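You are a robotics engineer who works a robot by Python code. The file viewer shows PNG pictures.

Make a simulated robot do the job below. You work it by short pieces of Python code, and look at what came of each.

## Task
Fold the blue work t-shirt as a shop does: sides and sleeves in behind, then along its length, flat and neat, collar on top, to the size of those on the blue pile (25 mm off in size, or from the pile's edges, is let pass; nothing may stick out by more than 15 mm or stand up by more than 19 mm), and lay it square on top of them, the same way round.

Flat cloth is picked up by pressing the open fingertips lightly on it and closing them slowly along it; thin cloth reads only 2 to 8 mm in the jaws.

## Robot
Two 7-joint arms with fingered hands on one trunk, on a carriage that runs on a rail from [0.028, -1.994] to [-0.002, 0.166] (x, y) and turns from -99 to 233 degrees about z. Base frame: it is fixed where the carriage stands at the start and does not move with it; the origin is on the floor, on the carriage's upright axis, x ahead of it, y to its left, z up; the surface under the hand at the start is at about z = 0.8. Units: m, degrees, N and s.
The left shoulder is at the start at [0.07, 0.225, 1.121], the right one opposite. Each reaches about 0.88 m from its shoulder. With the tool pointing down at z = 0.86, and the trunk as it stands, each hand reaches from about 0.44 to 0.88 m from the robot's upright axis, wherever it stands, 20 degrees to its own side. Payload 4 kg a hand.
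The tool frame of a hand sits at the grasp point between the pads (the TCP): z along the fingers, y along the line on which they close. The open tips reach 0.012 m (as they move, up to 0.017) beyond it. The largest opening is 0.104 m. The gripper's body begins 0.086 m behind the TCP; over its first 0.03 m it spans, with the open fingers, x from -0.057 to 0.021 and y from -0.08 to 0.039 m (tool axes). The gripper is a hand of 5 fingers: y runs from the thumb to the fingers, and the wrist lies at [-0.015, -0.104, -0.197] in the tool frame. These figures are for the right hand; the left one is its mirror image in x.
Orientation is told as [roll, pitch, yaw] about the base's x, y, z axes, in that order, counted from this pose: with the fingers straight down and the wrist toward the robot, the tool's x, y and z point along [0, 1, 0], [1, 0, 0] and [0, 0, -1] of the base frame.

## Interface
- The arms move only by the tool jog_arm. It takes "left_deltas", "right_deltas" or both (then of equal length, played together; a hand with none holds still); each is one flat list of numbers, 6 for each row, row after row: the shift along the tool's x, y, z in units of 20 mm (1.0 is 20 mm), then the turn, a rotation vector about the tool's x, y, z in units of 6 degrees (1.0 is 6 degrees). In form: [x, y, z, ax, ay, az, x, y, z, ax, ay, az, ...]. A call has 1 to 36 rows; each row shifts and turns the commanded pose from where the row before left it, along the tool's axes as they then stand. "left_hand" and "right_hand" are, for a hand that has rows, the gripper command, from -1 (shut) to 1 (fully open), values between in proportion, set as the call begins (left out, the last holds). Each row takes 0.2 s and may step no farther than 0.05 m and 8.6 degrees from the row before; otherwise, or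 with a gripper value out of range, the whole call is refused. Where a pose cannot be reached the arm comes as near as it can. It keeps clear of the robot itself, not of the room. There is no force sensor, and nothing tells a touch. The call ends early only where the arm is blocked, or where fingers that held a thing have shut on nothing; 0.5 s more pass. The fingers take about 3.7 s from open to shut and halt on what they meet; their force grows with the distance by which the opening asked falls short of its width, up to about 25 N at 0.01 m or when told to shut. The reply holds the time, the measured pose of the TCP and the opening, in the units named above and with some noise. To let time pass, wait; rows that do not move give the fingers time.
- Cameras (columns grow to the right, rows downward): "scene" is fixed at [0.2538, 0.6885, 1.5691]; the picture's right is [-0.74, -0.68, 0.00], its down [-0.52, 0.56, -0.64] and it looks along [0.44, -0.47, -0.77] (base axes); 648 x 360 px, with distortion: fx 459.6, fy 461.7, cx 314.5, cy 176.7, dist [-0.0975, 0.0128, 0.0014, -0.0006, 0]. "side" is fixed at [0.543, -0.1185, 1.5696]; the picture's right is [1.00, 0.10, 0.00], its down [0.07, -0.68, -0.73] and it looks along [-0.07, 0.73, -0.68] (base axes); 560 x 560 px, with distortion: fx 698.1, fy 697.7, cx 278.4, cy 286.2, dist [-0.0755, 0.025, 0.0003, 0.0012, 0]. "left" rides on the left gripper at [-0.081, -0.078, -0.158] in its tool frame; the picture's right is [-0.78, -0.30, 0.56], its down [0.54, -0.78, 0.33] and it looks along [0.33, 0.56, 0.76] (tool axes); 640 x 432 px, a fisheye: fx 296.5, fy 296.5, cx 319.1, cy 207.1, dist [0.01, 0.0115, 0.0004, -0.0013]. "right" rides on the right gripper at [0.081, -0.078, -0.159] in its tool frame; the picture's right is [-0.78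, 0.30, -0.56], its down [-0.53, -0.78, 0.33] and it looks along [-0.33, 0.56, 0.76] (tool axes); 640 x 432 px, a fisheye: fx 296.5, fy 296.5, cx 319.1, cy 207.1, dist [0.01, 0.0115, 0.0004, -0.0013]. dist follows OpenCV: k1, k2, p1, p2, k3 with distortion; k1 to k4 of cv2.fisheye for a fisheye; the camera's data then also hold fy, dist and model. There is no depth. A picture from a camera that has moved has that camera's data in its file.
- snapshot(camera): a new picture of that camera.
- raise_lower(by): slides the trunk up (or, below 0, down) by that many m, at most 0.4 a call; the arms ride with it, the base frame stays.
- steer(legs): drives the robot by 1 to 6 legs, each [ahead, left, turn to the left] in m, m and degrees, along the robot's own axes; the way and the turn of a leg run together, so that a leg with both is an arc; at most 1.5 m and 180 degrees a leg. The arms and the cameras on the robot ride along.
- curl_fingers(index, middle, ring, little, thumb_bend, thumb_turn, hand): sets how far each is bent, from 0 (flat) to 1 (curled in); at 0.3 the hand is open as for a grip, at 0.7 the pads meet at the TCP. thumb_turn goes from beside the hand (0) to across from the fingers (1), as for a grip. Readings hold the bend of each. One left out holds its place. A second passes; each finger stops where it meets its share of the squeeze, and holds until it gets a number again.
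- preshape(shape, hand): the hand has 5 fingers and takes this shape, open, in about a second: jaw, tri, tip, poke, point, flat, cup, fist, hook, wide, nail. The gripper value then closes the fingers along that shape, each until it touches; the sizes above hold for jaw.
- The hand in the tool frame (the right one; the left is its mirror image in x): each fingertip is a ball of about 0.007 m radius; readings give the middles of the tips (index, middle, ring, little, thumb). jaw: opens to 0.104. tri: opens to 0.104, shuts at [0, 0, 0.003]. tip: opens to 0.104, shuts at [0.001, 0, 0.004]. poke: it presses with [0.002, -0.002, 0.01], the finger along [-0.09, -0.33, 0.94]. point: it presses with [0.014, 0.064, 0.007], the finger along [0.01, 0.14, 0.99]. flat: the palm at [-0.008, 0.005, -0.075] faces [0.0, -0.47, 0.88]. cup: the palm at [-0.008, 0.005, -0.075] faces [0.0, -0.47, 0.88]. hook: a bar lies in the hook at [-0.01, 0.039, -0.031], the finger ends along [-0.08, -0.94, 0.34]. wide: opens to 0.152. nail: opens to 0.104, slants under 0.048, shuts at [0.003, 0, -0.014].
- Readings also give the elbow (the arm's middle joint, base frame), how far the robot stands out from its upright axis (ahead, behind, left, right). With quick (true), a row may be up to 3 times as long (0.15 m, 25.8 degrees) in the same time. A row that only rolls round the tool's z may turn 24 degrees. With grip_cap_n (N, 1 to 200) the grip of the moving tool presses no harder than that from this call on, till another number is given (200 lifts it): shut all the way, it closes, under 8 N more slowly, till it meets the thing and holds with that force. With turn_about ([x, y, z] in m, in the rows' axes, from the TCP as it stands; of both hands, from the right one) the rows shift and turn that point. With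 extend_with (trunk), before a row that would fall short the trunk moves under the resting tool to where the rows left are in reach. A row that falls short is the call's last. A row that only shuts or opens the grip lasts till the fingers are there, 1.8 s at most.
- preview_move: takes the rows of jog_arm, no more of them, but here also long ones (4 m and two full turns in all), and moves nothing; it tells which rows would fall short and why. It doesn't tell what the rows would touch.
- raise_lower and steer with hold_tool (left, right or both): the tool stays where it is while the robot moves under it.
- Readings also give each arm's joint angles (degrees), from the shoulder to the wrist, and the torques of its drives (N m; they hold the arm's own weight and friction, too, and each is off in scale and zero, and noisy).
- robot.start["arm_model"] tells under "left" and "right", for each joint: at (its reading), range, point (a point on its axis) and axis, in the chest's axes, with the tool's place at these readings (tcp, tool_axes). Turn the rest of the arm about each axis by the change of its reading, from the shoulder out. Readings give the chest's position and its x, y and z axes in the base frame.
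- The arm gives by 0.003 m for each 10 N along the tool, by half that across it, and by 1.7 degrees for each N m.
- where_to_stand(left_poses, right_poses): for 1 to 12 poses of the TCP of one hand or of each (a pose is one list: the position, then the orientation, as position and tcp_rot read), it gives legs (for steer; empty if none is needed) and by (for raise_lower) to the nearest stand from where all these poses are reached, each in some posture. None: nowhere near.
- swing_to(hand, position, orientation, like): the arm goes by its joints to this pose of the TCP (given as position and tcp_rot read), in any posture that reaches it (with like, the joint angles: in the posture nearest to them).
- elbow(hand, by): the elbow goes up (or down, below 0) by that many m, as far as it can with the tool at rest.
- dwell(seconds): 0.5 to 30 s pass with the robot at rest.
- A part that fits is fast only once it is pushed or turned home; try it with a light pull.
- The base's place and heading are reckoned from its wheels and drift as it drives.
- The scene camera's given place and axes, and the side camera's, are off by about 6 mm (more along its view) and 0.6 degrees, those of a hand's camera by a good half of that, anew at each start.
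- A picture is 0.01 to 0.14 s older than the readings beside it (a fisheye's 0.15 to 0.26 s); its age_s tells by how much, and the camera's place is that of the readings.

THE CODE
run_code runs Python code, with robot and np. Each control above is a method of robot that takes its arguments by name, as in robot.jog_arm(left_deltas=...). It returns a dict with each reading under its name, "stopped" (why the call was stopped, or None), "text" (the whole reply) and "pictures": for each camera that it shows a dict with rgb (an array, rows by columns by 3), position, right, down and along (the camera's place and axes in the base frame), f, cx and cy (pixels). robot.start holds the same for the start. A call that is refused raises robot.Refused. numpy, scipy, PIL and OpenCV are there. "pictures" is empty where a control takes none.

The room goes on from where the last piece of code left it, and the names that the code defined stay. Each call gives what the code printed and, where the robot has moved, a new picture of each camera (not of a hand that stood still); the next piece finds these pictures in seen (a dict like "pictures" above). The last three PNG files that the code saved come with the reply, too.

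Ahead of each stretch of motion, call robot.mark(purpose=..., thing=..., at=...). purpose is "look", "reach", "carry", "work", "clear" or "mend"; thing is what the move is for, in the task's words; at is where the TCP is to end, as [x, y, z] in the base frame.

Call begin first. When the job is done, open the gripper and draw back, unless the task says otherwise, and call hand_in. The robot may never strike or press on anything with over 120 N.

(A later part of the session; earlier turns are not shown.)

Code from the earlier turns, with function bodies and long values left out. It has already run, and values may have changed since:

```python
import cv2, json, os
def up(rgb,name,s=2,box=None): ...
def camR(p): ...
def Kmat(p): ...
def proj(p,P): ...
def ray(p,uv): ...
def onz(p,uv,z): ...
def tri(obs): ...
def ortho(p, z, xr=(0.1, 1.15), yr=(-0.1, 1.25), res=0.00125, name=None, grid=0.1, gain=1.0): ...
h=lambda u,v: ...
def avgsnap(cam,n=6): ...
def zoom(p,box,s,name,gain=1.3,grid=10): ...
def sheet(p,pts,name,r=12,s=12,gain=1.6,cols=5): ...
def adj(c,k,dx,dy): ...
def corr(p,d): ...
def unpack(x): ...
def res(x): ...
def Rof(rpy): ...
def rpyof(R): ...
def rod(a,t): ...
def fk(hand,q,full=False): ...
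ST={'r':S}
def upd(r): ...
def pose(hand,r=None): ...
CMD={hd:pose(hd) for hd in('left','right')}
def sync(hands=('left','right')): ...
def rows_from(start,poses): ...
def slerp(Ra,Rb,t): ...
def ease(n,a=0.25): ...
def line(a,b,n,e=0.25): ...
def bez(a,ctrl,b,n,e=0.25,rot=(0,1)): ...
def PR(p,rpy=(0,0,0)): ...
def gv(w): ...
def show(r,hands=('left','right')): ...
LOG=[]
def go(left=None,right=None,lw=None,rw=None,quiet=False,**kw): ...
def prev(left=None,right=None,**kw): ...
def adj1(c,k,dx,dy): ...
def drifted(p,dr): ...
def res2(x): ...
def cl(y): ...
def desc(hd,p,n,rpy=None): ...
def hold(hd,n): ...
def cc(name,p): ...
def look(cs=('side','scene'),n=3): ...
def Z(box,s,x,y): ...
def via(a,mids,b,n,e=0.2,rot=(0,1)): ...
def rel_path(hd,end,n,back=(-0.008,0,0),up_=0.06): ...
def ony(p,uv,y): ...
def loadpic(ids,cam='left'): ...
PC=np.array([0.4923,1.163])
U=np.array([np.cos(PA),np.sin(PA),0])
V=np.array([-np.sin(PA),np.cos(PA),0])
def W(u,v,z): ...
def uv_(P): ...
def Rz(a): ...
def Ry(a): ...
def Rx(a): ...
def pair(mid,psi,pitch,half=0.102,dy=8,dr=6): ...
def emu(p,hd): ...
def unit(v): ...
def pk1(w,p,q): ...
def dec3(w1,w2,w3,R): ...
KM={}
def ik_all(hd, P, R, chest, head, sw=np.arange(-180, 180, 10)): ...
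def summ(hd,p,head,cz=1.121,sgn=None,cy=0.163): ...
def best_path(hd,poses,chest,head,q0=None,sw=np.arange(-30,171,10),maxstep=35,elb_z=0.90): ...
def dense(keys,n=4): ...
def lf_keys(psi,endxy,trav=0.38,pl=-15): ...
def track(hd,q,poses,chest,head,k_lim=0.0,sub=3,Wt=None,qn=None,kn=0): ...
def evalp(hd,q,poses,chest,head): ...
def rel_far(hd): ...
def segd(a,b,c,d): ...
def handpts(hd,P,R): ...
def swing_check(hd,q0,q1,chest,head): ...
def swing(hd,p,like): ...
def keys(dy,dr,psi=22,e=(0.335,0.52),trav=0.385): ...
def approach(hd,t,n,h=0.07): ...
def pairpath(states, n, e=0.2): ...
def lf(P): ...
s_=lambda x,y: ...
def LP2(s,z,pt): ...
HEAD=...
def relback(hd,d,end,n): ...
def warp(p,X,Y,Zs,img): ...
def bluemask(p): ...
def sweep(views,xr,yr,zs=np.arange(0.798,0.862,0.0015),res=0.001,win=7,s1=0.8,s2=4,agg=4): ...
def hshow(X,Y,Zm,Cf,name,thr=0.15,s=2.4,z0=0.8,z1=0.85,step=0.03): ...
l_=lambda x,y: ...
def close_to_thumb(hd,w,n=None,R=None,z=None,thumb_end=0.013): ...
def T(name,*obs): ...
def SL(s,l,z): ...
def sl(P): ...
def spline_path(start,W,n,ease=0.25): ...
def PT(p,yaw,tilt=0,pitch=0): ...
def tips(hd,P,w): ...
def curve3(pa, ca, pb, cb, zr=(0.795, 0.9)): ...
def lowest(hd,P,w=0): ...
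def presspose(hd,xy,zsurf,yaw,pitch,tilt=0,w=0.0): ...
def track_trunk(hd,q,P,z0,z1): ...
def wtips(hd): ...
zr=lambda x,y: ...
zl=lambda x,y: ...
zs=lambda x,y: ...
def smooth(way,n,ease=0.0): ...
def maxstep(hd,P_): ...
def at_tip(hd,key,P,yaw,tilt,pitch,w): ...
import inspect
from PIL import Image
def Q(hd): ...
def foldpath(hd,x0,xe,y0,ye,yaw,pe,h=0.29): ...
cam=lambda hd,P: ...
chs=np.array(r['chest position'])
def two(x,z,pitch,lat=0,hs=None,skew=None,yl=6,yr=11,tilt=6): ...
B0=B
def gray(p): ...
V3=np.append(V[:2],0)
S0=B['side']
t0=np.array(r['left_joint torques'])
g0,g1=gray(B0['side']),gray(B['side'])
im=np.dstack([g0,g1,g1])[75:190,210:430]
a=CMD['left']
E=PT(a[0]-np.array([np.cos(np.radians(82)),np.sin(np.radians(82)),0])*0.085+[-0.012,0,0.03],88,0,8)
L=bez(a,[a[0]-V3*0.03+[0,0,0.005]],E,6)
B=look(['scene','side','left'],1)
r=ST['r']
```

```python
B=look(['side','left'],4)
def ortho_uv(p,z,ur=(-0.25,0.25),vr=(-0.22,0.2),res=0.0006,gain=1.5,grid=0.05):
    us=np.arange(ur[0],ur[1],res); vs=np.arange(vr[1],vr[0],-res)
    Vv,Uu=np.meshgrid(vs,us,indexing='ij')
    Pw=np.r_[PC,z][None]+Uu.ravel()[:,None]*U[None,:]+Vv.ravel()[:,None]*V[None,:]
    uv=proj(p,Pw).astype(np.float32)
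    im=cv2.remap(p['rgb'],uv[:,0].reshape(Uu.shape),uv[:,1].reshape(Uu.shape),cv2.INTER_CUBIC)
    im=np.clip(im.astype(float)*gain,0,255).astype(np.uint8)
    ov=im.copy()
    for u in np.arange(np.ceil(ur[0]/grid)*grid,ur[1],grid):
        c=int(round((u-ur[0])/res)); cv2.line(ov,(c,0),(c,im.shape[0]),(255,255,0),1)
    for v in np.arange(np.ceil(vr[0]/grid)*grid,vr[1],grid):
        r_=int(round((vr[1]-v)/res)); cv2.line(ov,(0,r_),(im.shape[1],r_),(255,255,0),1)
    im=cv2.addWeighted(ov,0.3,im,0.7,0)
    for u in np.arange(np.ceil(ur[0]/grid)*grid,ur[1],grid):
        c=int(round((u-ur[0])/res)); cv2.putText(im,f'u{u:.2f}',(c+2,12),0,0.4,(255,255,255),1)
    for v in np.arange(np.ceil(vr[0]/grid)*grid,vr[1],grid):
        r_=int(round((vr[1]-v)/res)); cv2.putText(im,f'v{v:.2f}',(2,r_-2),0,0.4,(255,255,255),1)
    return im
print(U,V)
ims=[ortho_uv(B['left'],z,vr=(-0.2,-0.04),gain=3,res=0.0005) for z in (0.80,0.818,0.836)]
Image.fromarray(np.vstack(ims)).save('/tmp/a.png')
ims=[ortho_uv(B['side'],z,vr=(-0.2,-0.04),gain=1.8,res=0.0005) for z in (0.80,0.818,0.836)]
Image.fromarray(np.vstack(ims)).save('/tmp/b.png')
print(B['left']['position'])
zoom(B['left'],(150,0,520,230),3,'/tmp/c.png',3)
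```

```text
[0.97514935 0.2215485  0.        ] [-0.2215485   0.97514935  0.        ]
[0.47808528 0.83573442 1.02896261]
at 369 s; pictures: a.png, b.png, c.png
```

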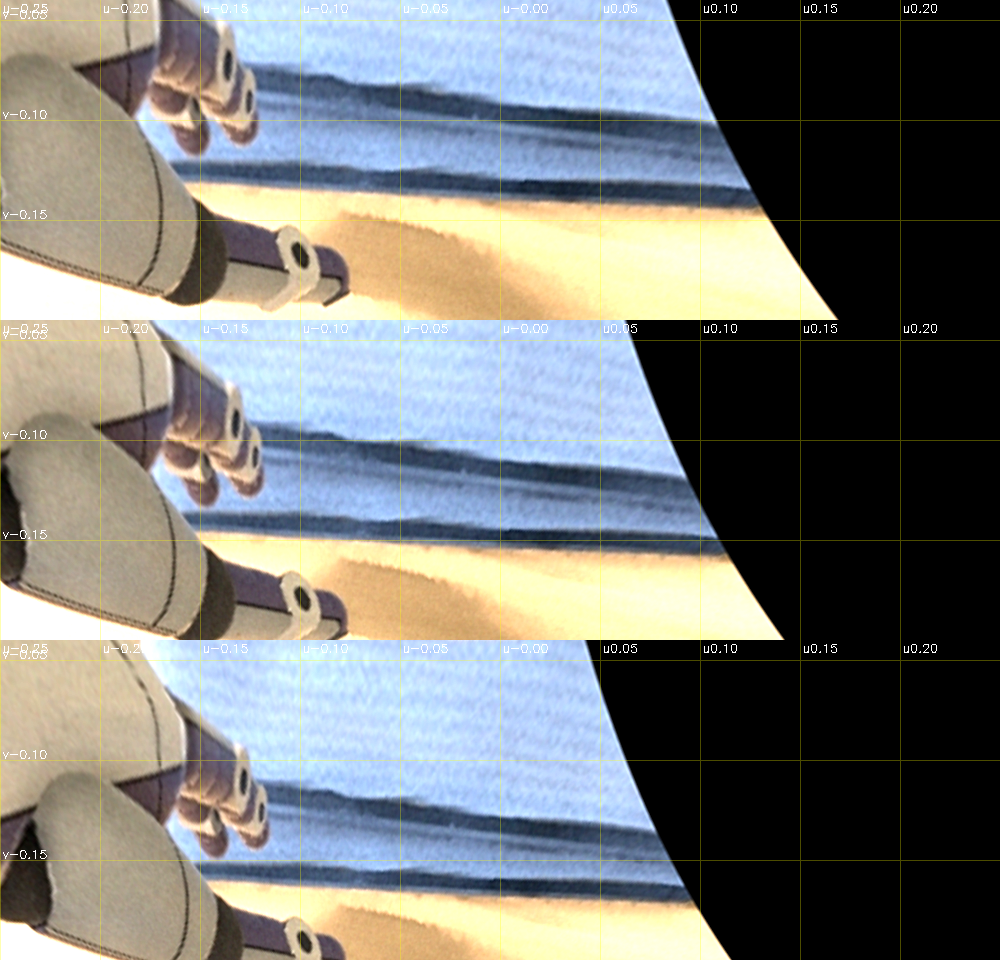

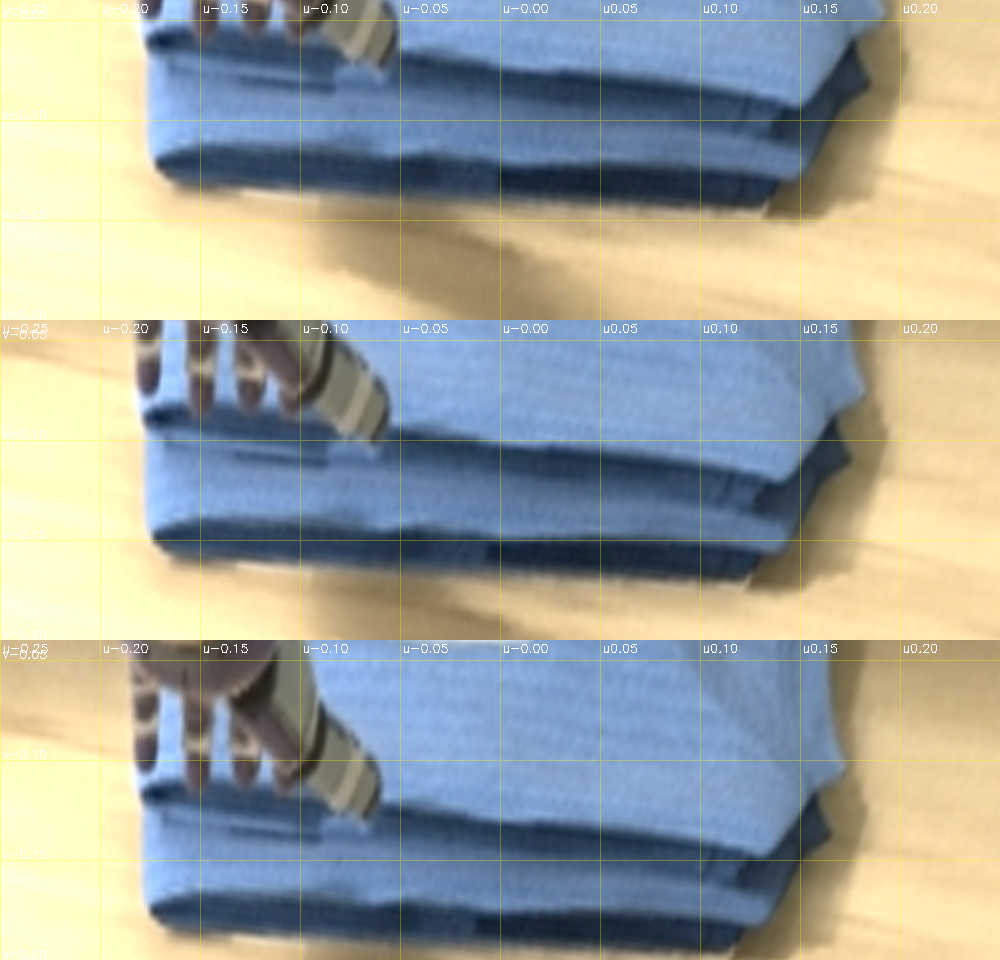

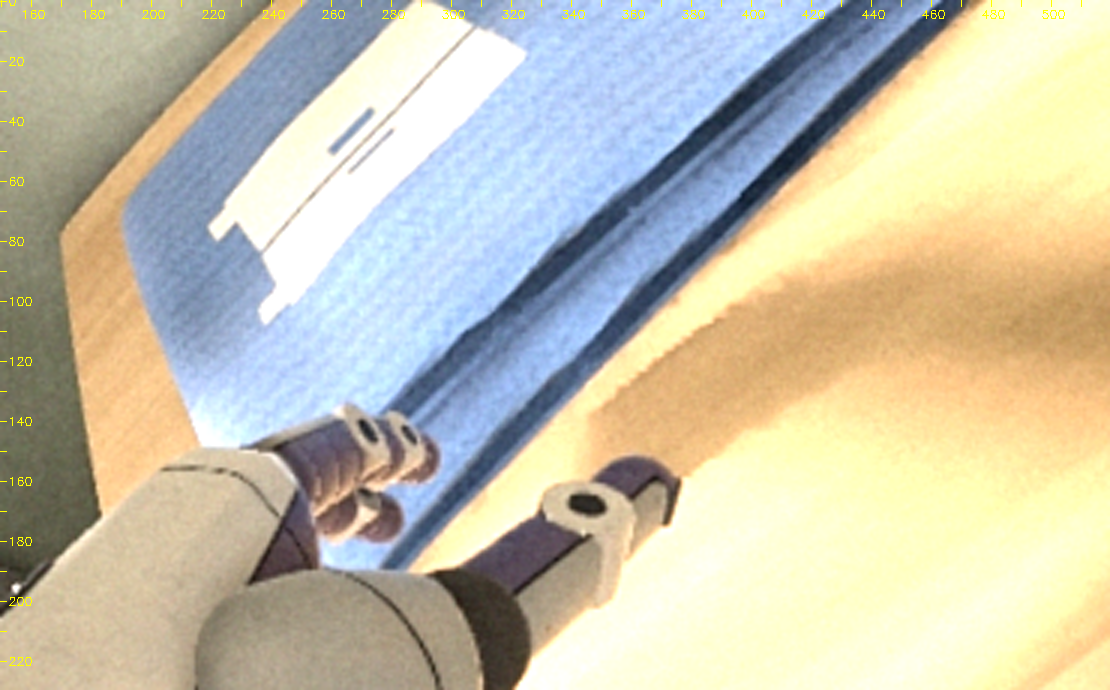

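```python
MID=np.array([0.0102,0.1027,-0.0162])
FT=np.array(ST['r']['left_fingertips'])
def flat_at(P,yaw,tilt=0,pitch=8,off=MID):
    R=PT((0,0,0),yaw,tilt,pitch)[1]
    return (np.array(P,float)-R@off,R)
print(chs,HEAD,CMD['left'][0],KM['left']['rng'])
D0=W(-0.06,-0.134,0.825); D1=np.array([0.361,0.536,0.825])
for y0,y1 in ((85,85),(85,70),(80,60),(75,45)):
  for pit in (0,8,15):
    ps=line(CMD['left'],flat_at(D0,y0,0,pit),4)+line(flat_at(D0,y0,0,pit),flat_at(D1,y1,0,pit),20)
    m,e,qs,E=evalp('left',Q('left'),ps,chs,HEAD)
    print(y0,y1,pit,round(m,1),round(e,4),qs[3].round(0),qs[-1].round(0),E[-1].round(2))
```

```text
[-0.0023  0.163   1.1982] 12.4 [0.3993991  0.89241112 0.8582    ] [[ -66.  170.]
 [ -23.  147.]
 [-147.  147.]
 [   2.  144.]
 [-164.  164.]
 [-115.  115.]
 [-172.  172.]]
85 85 0 0.0 0.0103 [ 68.  53. -87.  46.  51. -60.  83.] [  61.   35.  -95.  117.   44. -115.  155.] [0.23 0.63 1.06]
85 85 8 3.6 0.0 [ 70.  51. -84.  39.  61. -62.  71.] [  61.   40.  -90.  120.   49. -111.  152.] [0.21 0.65 1.07]
85 85 15 10.1 0.0 [ 72.  47. -81.  27.  69. -64.  58.] [  64.   45.  -88.  122.   54. -105.  150.] [0.19 0.67 1.09]
85 70 0 0.2 0.0 [ 68.  53. -87.  46.  51. -60.  83.] [  57.   41.  -95.  126.   32. -115.  143.] [0.2  0.65 1.05]
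85 70 8 7.2 0.0 [ 70.  51. -84.  39.  61. -62.  71.] [  60.   45.  -93.  128.   41. -108.  141.] [0.18 0.67 1.07]
85 70 15 13.5 0.0 [ 72.  47. -81.  27.  69. -64.  58.] [  63.   49.  -90.  129.   48. -101.  138.] [0.17 0.68 1.09]
80 60 0 4.1 0.0 [ 67.  56. -87.  51.  51. -57.  80.] [  55.   45.  -97.  132.   25. -111.  134.] [0.17 0.67 1.05]
80 60 8 10.9 0.0 [ 69.  55. -84.  44.  62. -60.  68.] [  59.   50.  -94.  133.   35. -104.  132.] [0.16 0.68 1.08]
80 60 15 16.9 0.0 [ 71.  51. -81.  33.  70. -63.  55.] [ 62.  54. -91. 133.  44. -98. 128.] [0.15 0.69 1.09]
75 45 0 14.1 0.0 [ 66.  59. -87.  55.  51. -54.  77.] [  53.   55.  -99.  138.   14. -101.  120.] [0.12 0.69 1.07]
75 45 8 19.8 0.0 [ 68.  58. -84.  48.  63. -57.  64.] [ 57.  59. -95. 139.  27. -95. 117.] [0.12 0.71 1.09]
75 45 15 24.5 0.0 [ 70.  54. -81.  37.  71. -62.  51.] [ 60.  61. -92. 138.  39. -91. 113.] [0.11 0.71 1.11]
at 369 s; pictures: none, as the robot has not moved
```

```python
def jac(hd,q,P,chest,head):
    # linear jacobian of world point P
    p0,R0=fk(hd,q)[:2]
    Rh=Rz(head); off=R0.T@(Rh.T@(P-chest)-p0); J=[]
    for i in range(7):
        q2=np.array(q,float); q2[i]+=0.01
        p1,R1=fk(hd,q2)[:2]
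        J.append(Rh@((p1+R1@off)-(p0+R0@off))/np.radians(0.01))
    return np.array(J)
def tq(hd,r=None): return np.array((r or ST['r'])[hd+'_joint torques'])
sync()
D0=W(-0.06,-0.1345,0.825)
a=flat_at(D0+[0,0,0.012],80,0,10); b=flat_at(D0+[0,0,-0.008],80,0,10)
ps=bez(CMD['left'],[a[0]+[0,0,0.012]],a,5,0.25)
print(maxstep([CMD['left']]+ps) if 'maxstep' in globals() else '')
robot.mark(purpose='reach',thing='blue pile',at=list(b[0]))
r0=go(left=ps); print(uv_(wtips('left')[1]) if not isinstance(wtips('left'),dict) else wtips('left')); t0=tq('left')
print(wtips('left'))
r1=go(left=line(a,b,3)); t1=tq('left'); print(wtips('left'))
J=jac('left',Q('left'),D0,np.array(r1['chest position']),HEAD)
print(t0,t1,np.linalg.lstsq(J,t1-t0,rcond=None)[0], r1['left_bend'])
```

```text
Traceback (most recent call last):
  File "code183", line 15, in <module>
    print(maxstep([CMD['left']]+ps) if 'maxstep' in globals() else '')
          ~~~~~~~^^^^^^^^^^^^^^^^^^
TypeError: maxstep() missing 1 required positional argument: 'P_'
at 369 s; pictures: none, as the robot has not moved
```

```python
robot.mark(purpose='reach',thing='blue pile',at=[float(x) for x in b[0]])
r0=go(left=ps); t0=tq('left')
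print(wtips('left'))
r1=go(left=line(a,b,3)); t1=tq('left'); print(wtips('left'))
J=jac('left',Q('left'),D0,np.array(r1['chest position']),HEAD)
print(t0,t1,np.linalg.lstsq(J,t1-t0,rcond=None)[0], r1['left_bend'])
```

```text
t 370.5 stopped None base [-0.0008, 0.1621, 12.4] chest [-0.0031, 0.1625, 1.1989]
  left [0.4553 0.9145 0.8397] [0.0, 9.6, 80.1] err mm [-0.3  0.1  0.8] w 0.0 elbow [0.154, 0.701, 1.129] q [69.9, 55.0, -81.6, 43.5, 62.6, -62.2, 64.9]
[[0.4837 1.0101 0.8476]
 [0.463  1.0226 0.8421]
 [0.4409 1.0185 0.8471]
 [0.4153 1.0039 0.863 ]
 [0.5075 0.9702 0.8767]]
t 371.5 stopped None base [-0.0008, 0.1621, 12.4] chest [-0.0038, 0.1608, 1.1989]
  left [0.4565 0.9161 0.825 ] [-0.2, 7.9, 80.1] err mm [0.9 1.7 6.1] w 0.0 elbow [0.158, 0.698, 1.121] q [68.1, 53.8, -81.8, 42.1, 61.0, -59.6, 66.4]
[[0.4847 1.0115 0.8359]
 [0.4655 1.0302 0.8364]
 [0.4419 1.0198 0.8353]
 [0.4162 1.0048 0.8505]
 [0.5083 0.9708 0.864 ]]
[14.2   6.01  3.4   0.07 -0.63  0.28  0.28] [ 9.49  5.19  1.77 -0.19  0.51 -0.23  0.23] [ 0.1241339   1.57913371 -8.6321271 ] [0.0, 0.0, 0.0, 0.01, 0.32, 0.0]
at 371 s; pictures: scene, left, side
```

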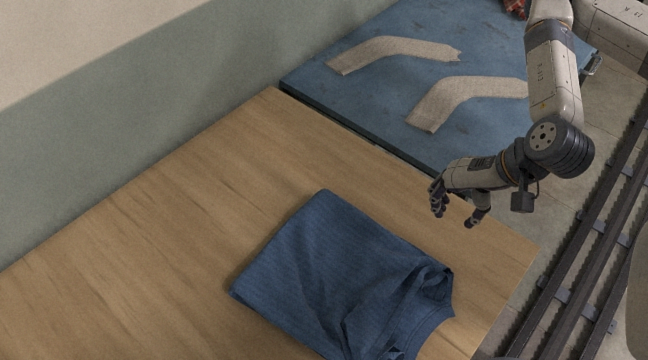

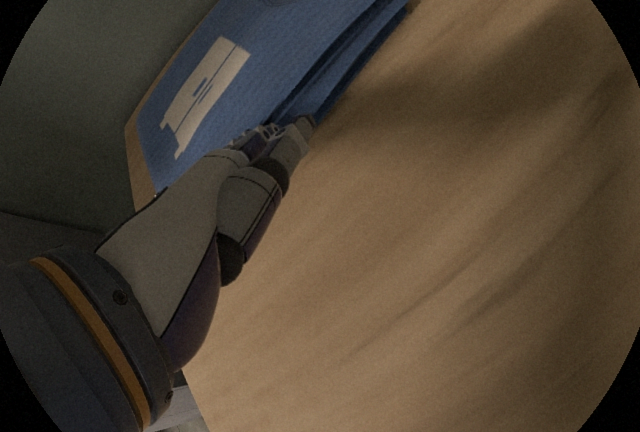

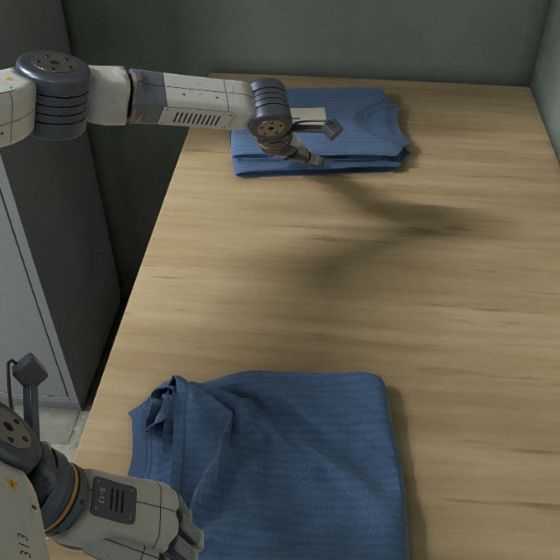

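```python
Bq=B
B=look(['side','left'],4)
for c_,bx,s,g in (('side',(220,120,420,190),6,1.8),('left',(200,60,380,190),6,3)):
    p=dict(B[c_]); 
    zoom(p,bx,s,f'/tmp/z_{c_}.png',g)
    print(c_,proj(p,wtips('left')).round(1))
print(uv_(wtips('left')))
ims=[ortho_uv(b_['side'],0.836,vr=(-0.2,0.2),gain=1.8,res=0.0009) for b_ in (Bq,B)]
Image.fromarray(np.hstack(ims)).save('/tmp/b.png')
```

```text
side [[305.2 161.3]
 [296.  155.2]
 [283.2 157.9]
 [268.9 154.5]
 [316.9 161.2]]
left [[278.4 137.8]
 [252.7 141.5]
 [239.6 170.2]
 [212.6 199.6]
 [305.4 129.8]]
[[-0.04097573 -0.14605136]
 [-0.05555564 -0.12356233]
 [-0.08087327 -0.12847534]
 [-0.10925784 -0.13740879]
 [-0.02697923 -0.19096848]]
at 371 s; pictures: z_side.png, z_left.png, b.png
```

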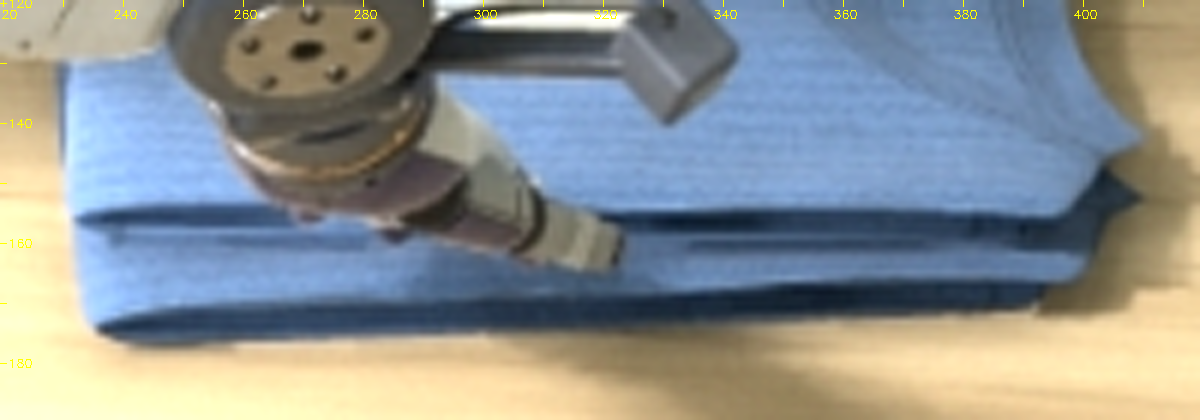

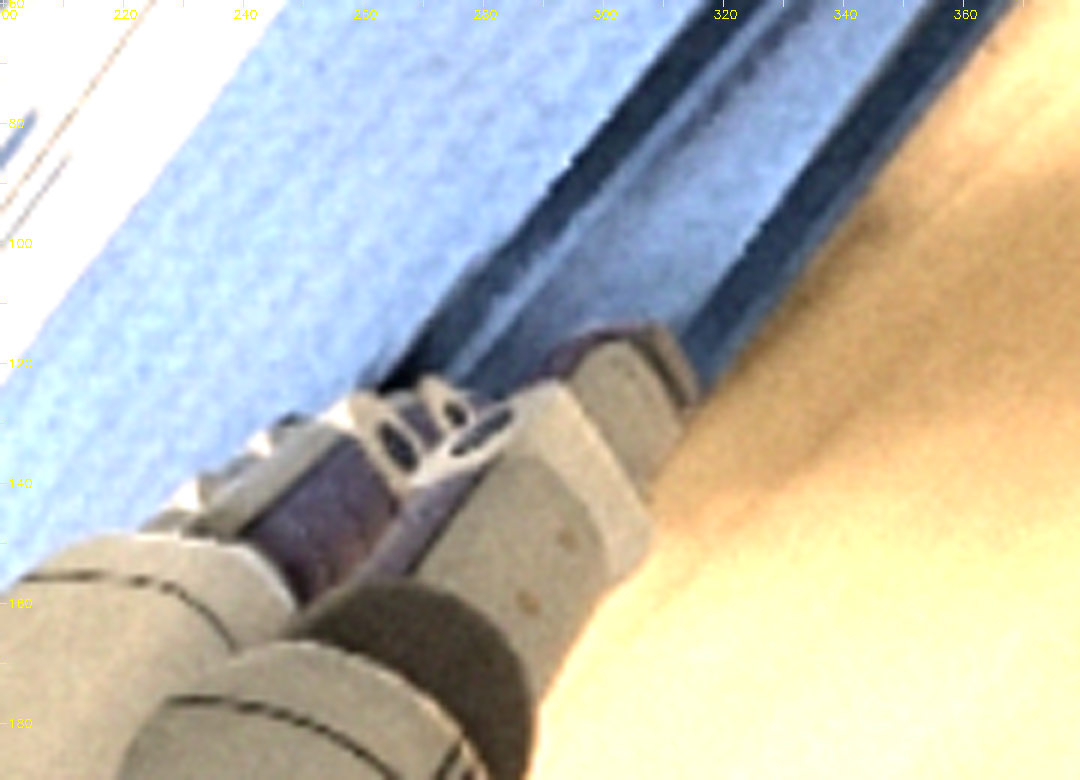

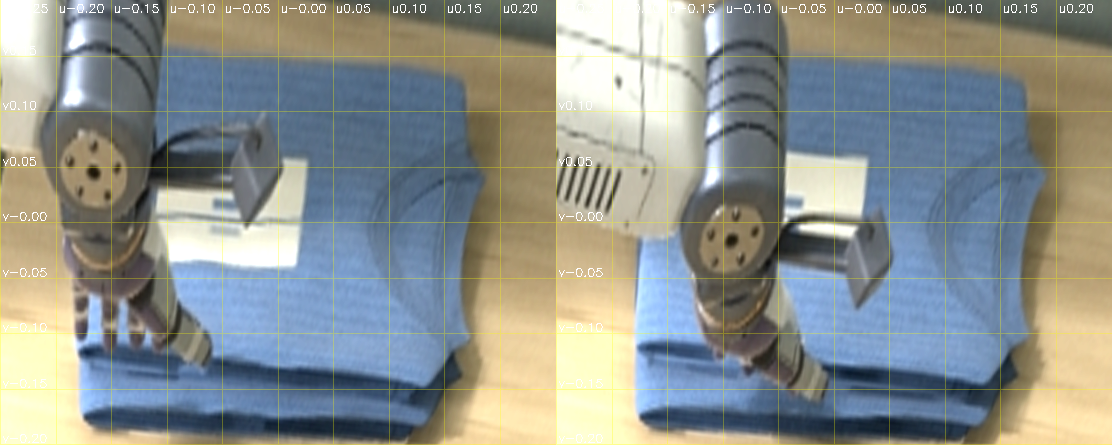

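```python
dirD=np.array([-0.102,-0.483,0]); dirD/=np.linalg.norm(dirD)
c=CMD['left']
e=(c[0]+0.015*dirD,c[1])
robot.mark(purpose='work',thing='blue pile',at=[float(x) for x in e[0]])
r2=go(left=line(c,e,3)); t2=tq('left'); print(wtips('left'),uv_(wtips('left')))
print(t2,np.linalg.lstsq(J,t2-t0,rcond=None)[0], r2['left_bend'])
B1=B
B=look(['side','left'],3)
ims=[ortho_uv(b_['side'],0.836,vr=(-0.22,0.2),gain=1.8,res=0.0009) for b_ in (B1,B)]
Image.fromarray(np.hstack(ims)).save('/tmp/b.png')
```

```text
t 372.6 stopped None base [-0.0008, 0.1621, 12.4] chest [-0.0029, 0.1624, 1.1994]
  left [0.453  0.903  0.8222] [-0.2, 9.0, 79.9] err mm [0.5 3.3 3.3] w 0.0 elbow [0.148, 0.704, 1.127] q [68.9, 56.0, -84.9, 47.3, 62.5, -60.2, 69.5]
[[0.4816 0.9985 0.8312]
 [0.4625 1.011  0.8246]
 [0.4388 1.0069 0.8306]
 [0.4131 0.9923 0.8461]
 [0.5051 0.9582 0.86  ]] [[-0.04687883 -0.1580415 ]
 [-0.06273482 -0.14162056]
 [-0.08675421 -0.14036797]
 [-0.11505016 -0.14891135]
 [-0.03289122 -0.20254641]]
[10.93  4.42  2.99  0.41  0.44 -0.46  0.26] [-0.79206102 -1.96520887 -4.74266402] [0.0, 0.0, 0.0, 0.01, 0.32, 0.0]
at 373 s; pictures: scene, left, side, b.png
```

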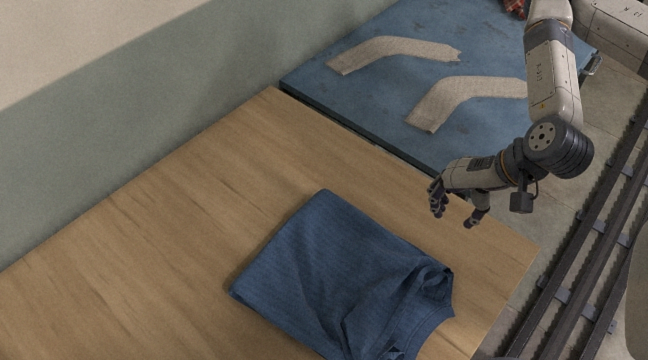

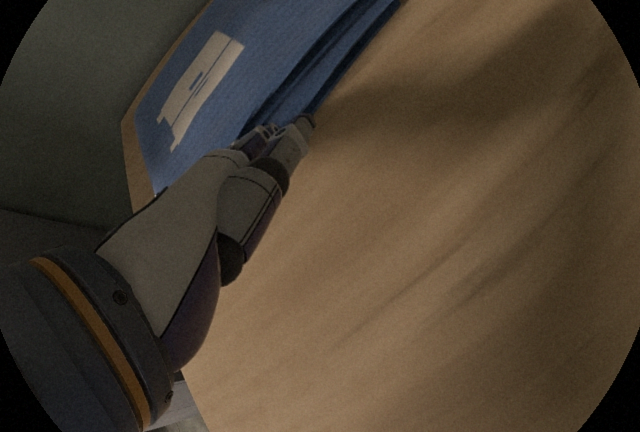

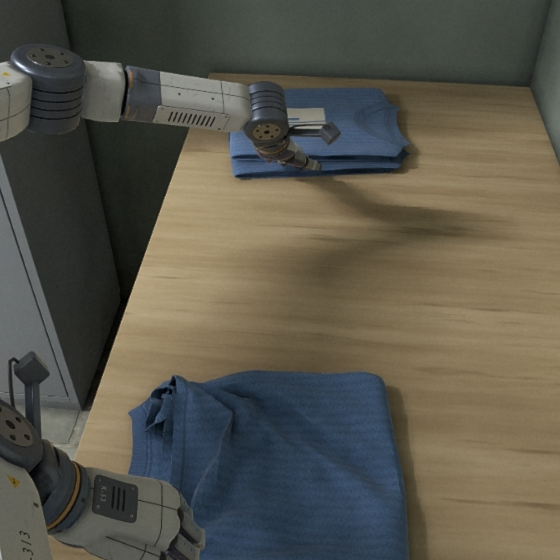

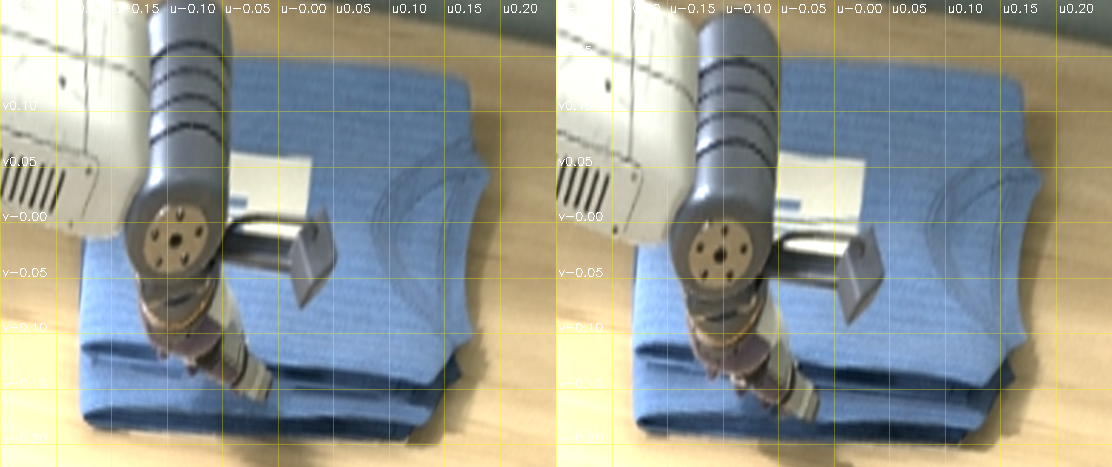

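```python
c=CMD['left']
m_=(c[0]+[0,0,-0.004],c[1]); e=(m_[0]+0.04*dirD,c[1])
robot.mark(purpose='carry',thing='blue pile',at=[float(x) for x in e[0]])
r2=go(left=[m_]+line(m_,e,6)); t2=tq('left'); print(wtips('left'),uv_(wtips('left')))
print(t2,np.linalg.lstsq(J,t2-t0,rcond=None)[0], r2['left_bend'])
B1=B
B=look(['side','left'],3)
ims=[ortho_uv(b_['side'],0.836,vr=(-0.26,0.2),gain=1.8,res=0.0009) for b_ in (B1,B)]
Image.fromarray(np.hstack(ims)).save('/tmp/b.png')
```

```text
t 374.3 stopped None base [-0.0008, 0.1621, 12.4] chest [-0.0026, 0.1629, 1.1993]
  left [0.4447 0.8612 0.815 ] [0.0, 9.9, 80.0] err mm [0.5 0.6 0.1] w 0.0 elbow [0.125, 0.713, 1.129] q [67.3, 60.0, -85.0, 60.5, 59.4, -63.7, 78.7]
[[0.4732 0.9568 0.8224]
 [0.4524 0.9688 0.8154]
 [0.4304 0.9652 0.8219]
 [0.4049 0.9508 0.8379]
 [0.497  0.917  0.8516]] [[-0.06430865 -0.19684422]
 [-0.08193318 -0.18053422]
 [-0.10418404 -0.17917069]
 [-0.13224064 -0.18756335]
 [-0.04991773 -0.24092802]]
[13.96  6.6   5.37 -0.78 -0.71  0.06  0.21] [-0.2638717   0.66518482  0.6311731 ] [0.0, 0.0, 0.0, 0.01, 0.32, 0.0]
at 374 s; pictures: scene, left, side, b.png
```

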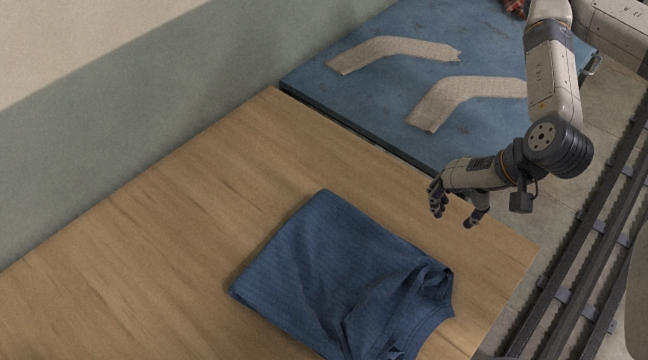

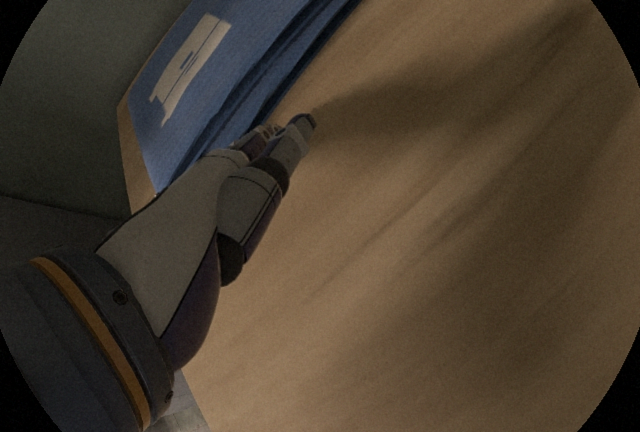

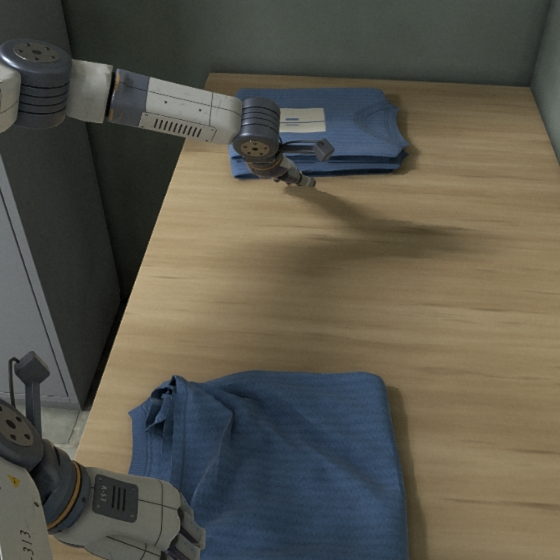

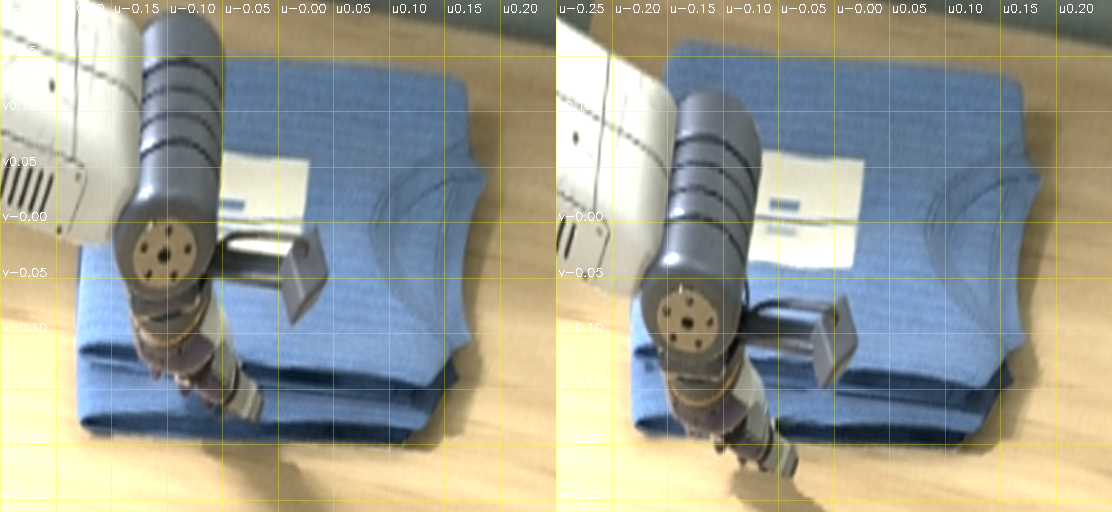

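```python
B2=look(['side','left'],6)
from scipy.optimize import minimize
def patch(p,z,ur,vr,res=0.001):
    im=ortho_uv(p,z,ur,vr,res,1.0,grid=10)
    return cv2.cvtColor(im,cv2.COLOR_RGB2GRAY).astype(np.float32)
def shift(pa,pb,z,ur,vr):
    a=patch(pa,z,ur,vr); b=patch(pb,z,ur,vr)
    a=cv2.GaussianBlur(a,(0,0),1.5); b=cv2.GaussianBlur(b,(0,0),1.5)
    M=np.eye(2,3,dtype=np.float32)
    try: cc_,M=cv2.findTransformECC(a,b,M,cv2.MOTION_TRANSLATION,(3,200,1e-6),None,1)
    except Exception as ex: return None
    return np.round([M[0,2],-M[1,2],cc_],2)
seq=[('ref',B0),('start',Bq),('after drag1',B1),('after drag2',B2)]
for (na,a_),(nb,b_) in zip(seq,seq[1:]):
    print(na,'->',nb)
    for nm,z,ur,vr in (('N0 bottom',0.81,(-0.2,-0.15),(-0.17,-0.122)),('shoulder bottom',0.81,(0.10,0.17),(-0.17,-0.135)),('top collar',0.836,(0.13,0.21),(0.0,0.16)),('print',0.836,(0.0,0.05),(0.02,0.08))):
        print('   ',nm,shift(a_['side'],b_['side'],z,ur,vr))
ims=[ortho_uv(b_['side'],0.818,vr=(-0.2,0.22),gain=1.8,res=0.0009) for b_ in (B0,B2)]
Image.fromarray(np.hstack(ims)).save('/tmp/b.png')
zoom(B2['left'],(100,0,400,220),4,'/tmp/c.png',3)
for r_ in LOG[-4:]: print(r_['left_fingertips'],r_['left_joint torques'])
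```

```text
ref -> start
    N0 bottom [ 0.54 -1.13  0.97]
    shoulder bottom [-0.39  0.08  0.99]
    top collar [ 0.72 -0.1   0.82]
    print [0.91 0.26 0.67]
start -> after drag1
    N0 bottom [-2.28 -4.76  0.99]
    shoulder bottom [-2.74 -4.28  0.96]
    top collar [0.29 0.18 0.92]
    print [0.56 0.07 0.94]
after drag1 -> after drag2
    N0 bottom [-1.09 -1.46  0.97]
    shoulder bottom [-1.5  -2.32  0.95]
    top collar [-0.07  0.02  0.99]
    print [-0.25 -0.04  0.99]
[[-0.0115, 0.0964, -0.0243], [0.011, 0.1059, -0.0203], [0.0321, 0.0973, -0.024], [0.0548, 0.0762, -0.0365], [-0.0418, 0.0568, -0.0471]] [14.2, 6.01, 3.4, 0.07, -0.63, 0.28, 0.28]
[[-0.0115, 0.0964, -0.0243], [0.0107, 0.1113, -0.027], [0.0321, 0.0973, -0.024], [0.0548, 0.0762, -0.0365], [-0.0418, 0.0568, -0.0471]] [9.49, 5.19, 1.77, -0.19, 0.51, -0.23, 0.23]
[[-0.0115, 0.0964, -0.0243], [0.0095, 0.1063, -0.0193], [0.0321, 0.0973, -0.024], [0.0548, 0.0762, -0.0365], [-0.0418, 0.0568, -0.0471]] [10.93, 4.42, 2.99, 0.41, 0.44, -0.46, 0.26]
[[-0.0115, 0.0964, -0.0243], [0.0111, 0.1056, -0.0188], [0.0321, 0.0973, -0.024], [0.0548, 0.0762, -0.0365], [-0.0418, 0.0568, -0.0471]] [13.96, 6.6, 5.37, -0.78, -0.71, 0.06, 0.21]
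at 374 s; pictures: b.png, c.png
```

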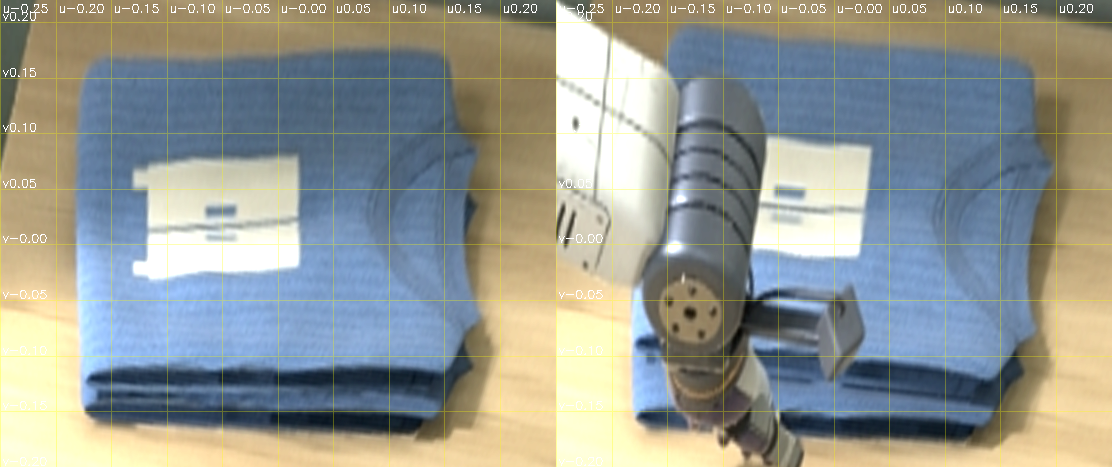

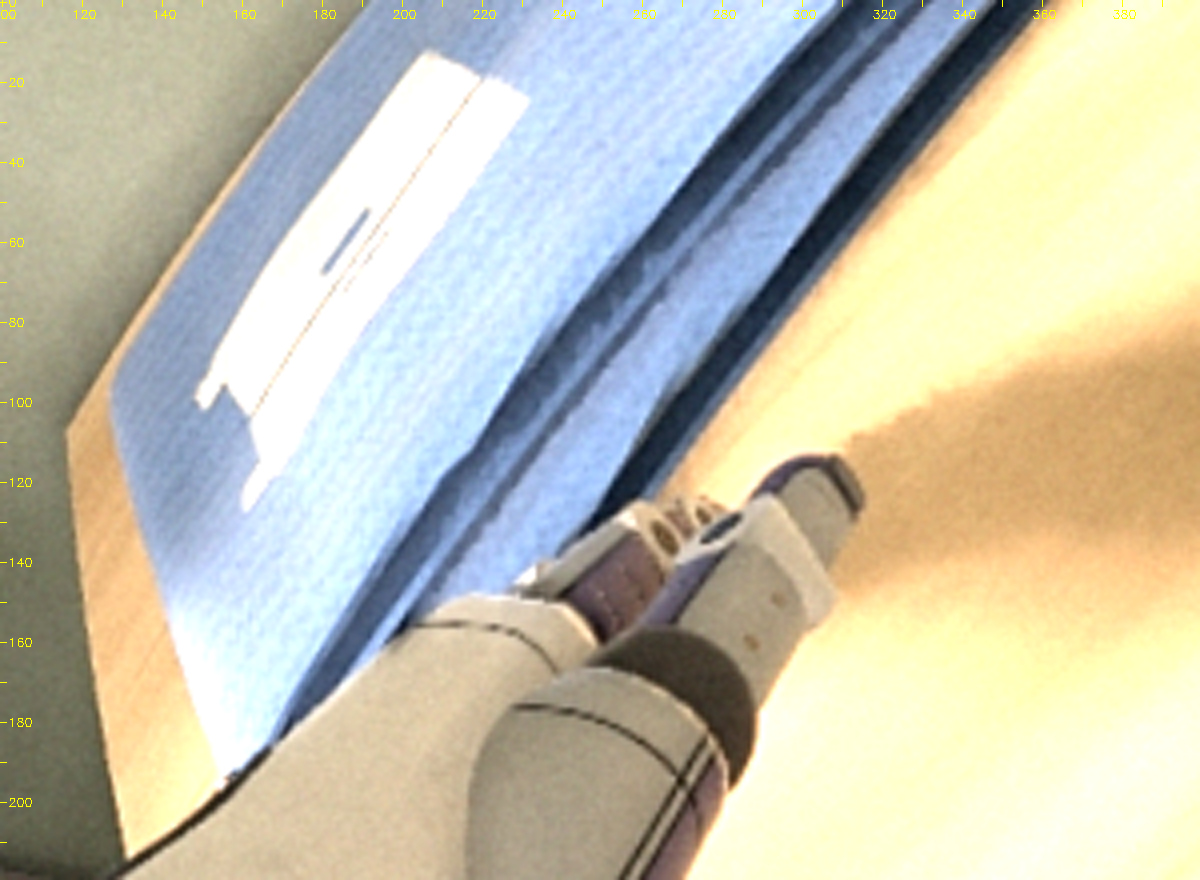

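```python
MID=np.array([0.011,0.1058,-0.0195])
D0=W(-0.10,-0.129,0.8245)
a=flat_at(D0+[0,0,0.008],88,0,10,MID); b=flat_at(D0+[0,0,-0.022],88,0,10,MID)
c=CMD['left']
ps=bez(c,[c[0]+[0,0.005,0.025],a[0]+[0,-0.015,0.012]],a,6,0.25)+line(a,b,5)
print(maxstep('left',ps),prev(ps,None)[:80])
robot.mark(purpose='reach',thing='blue pile',at=[float(x) for x in b[0]])
r1=go(left=ps); t1=tq('left'); print(wtips('left'),uv_(wtips('left')),r1['left_fingertips'])
J=jac('left',Q('left'),D0,np.array(r1['chest position']),HEAD)
print(t1,np.linalg.lstsq(J,t1-t0,rcond=None)[0])
B3=look(['side'],4)
e=(b[0]+0.014*dirD,b[1])
robot.mark(purpose='carry',thing='blue pile',at=[float(x) for x in e[0]])
r2=go(left=line(b,e,5)); t2=tq('left'); print(wtips('left'),uv_(wtips('left')),r2['left_fingertips'])
print(t2,np.linalg.lstsq(J,t2-t0,rcond=None)[0])
B4=look(['side'],4)
def cmp(a_,b_,dv=0):
    for nm,z,ur,vr in (('mid bottom',0.81,(0.0,0.1),(-0.175,-0.135)),('shoulder bottom',0.81,(0.10,0.17),(-0.175,-0.135)),('top collar',0.836,(0.13,0.21),(0.0,0.16)),('print',0.836,(0.0,0.05),(0.02,0.08))):
        print('   ',nm,shift(a_['side'],b_['side'],z,ur,vr))
cmp(B2,B3); cmp(B3,B4)
```

```text
(np.float64(0.012508217692708861), np.float64(1.6304347826086967)) every row is in reach
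t 377.0 stopped None base [-0.0008, 0.1621, 12.4] chest [-0.0043, 0.1587, 1.1994]
  left [0.4325 0.9072 0.8116] [-0.2, 6.9, 88.0] err mm [1.9 0.  9.9] w 0.0 elbow [0.139, 0.706, 1.12] q [66.0, 57.1, -83.3, 49.5, 57.8, -62.5, 79.9]
[[0.4485 1.0056 0.8258]
 [0.4248 1.021  0.8239]
 [0.4045 1.0097 0.8249]
 [0.3804 0.9891 0.8385]
 [0.4763 0.9678 0.8517]] [[-0.07758328 -0.14378468]
 [-0.09728247 -0.12351668]
 [-0.1195815  -0.13003844]
 [-0.1476465  -0.1447872 ]
 [-0.05884866 -0.18680438]] [[-0.0126, 0.0965, -0.0259], [0.0116, 0.1112, -0.0259], [0.0315, 0.0991, -0.0255], [0.0548, 0.0762, -0.0365], [-0.0418, 0.0568, -0.0471]]
[ 7.17  6.12  1.16 -1.74  0.51  0.13  0.16] [  1.31878109   8.00945419 -15.05243468]
t 378.6 stopped None base [-0.0008, 0.1621, 12.4] chest [-0.0039, 0.1614, 1.1996]
  left [0.4283 0.9007 0.811 ] [-0.1, 6.9, 87.6] err mm [0.6 7.2 9.3] w 0.0 elbow [0.13, 0.71, 1.126] q [67.0, 58.9, -86.1, 53.7, 58.1, -62.8, 82.5]
[[0.4449 1.0002 0.8253]
 [0.4238 1.0157 0.8246]
 [0.3991 1.0022 0.8252]
 [0.3768 0.9829 0.838 ]
 [0.4726 0.961  0.851 ]] [[-0.08229017 -0.14825292]
 [-0.09943182 -0.12846343]
 [-0.12650892 -0.1361557 ]
 [-0.15253063 -0.15003555]
 [-0.06396324 -0.19261566]] [[-0.0125, 0.0977, -0.0262], [0.0093, 0.1122, -0.0273], [0.0334, 0.0978, -0.0262], [0.0548, 0.0762, -0.0365], [-0.0418, 0.0568, -0.0471]]
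[ 5.42  0.96  2.38  2.38  2.92 -0.6   0.19] [ -1.08621893  -5.70171605 -13.8138501 ]
    mid bottom [0.47 2.23 0.93]
    shoulder bottom [1.15 3.36 0.98]
    top collar [ 0.49 -0.    0.88]
    print [1.53 0.72 0.9 ]
    mid bottom [-0.53 -2.41  0.91]
    shoulder bottom [-2.3  -3.35  0.96]
    top collar [-0.04 -0.35  0.95]
    print [-0.31 -0.31  0.95]
at 379 s; pictures: scene, left, side
```

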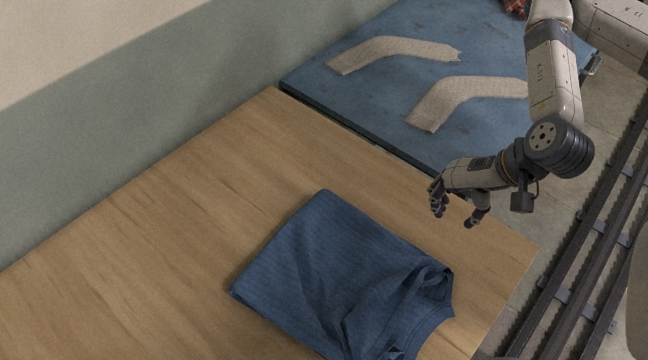

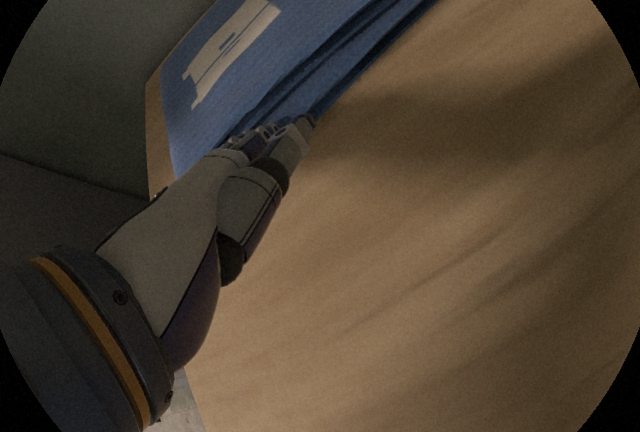

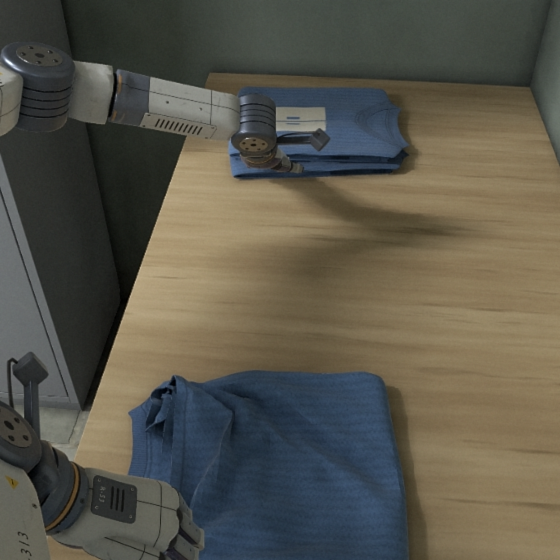

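```python
def dif(a_,b_,box=(200,70,430,200),s=5,g=8):
    a=a_['side']['rgb'].astype(float); b=b_['side']['rgb'].astype(float)
    b*= a[200:300,400:500].mean()/b[200:300,400:500].mean()
    d=np.clip(128+g*(b-a).mean(2),0,255).astype(np.uint8)[box[1]:box[3],box[0]:box[2]]
    return cv2.resize(d,None,fx=s,fy=s,interpolation=cv2.INTER_CUBIC)
Image.fromarray(np.vstack([dif(B3,B4),dif(Bq,B2)])).save('/tmp/a.png')
zoom(B4['side'],(200,70,430,200),5,'/tmp/b.png',1.8)
```

```text
at 379 s; pictures: a.png, b.png
```

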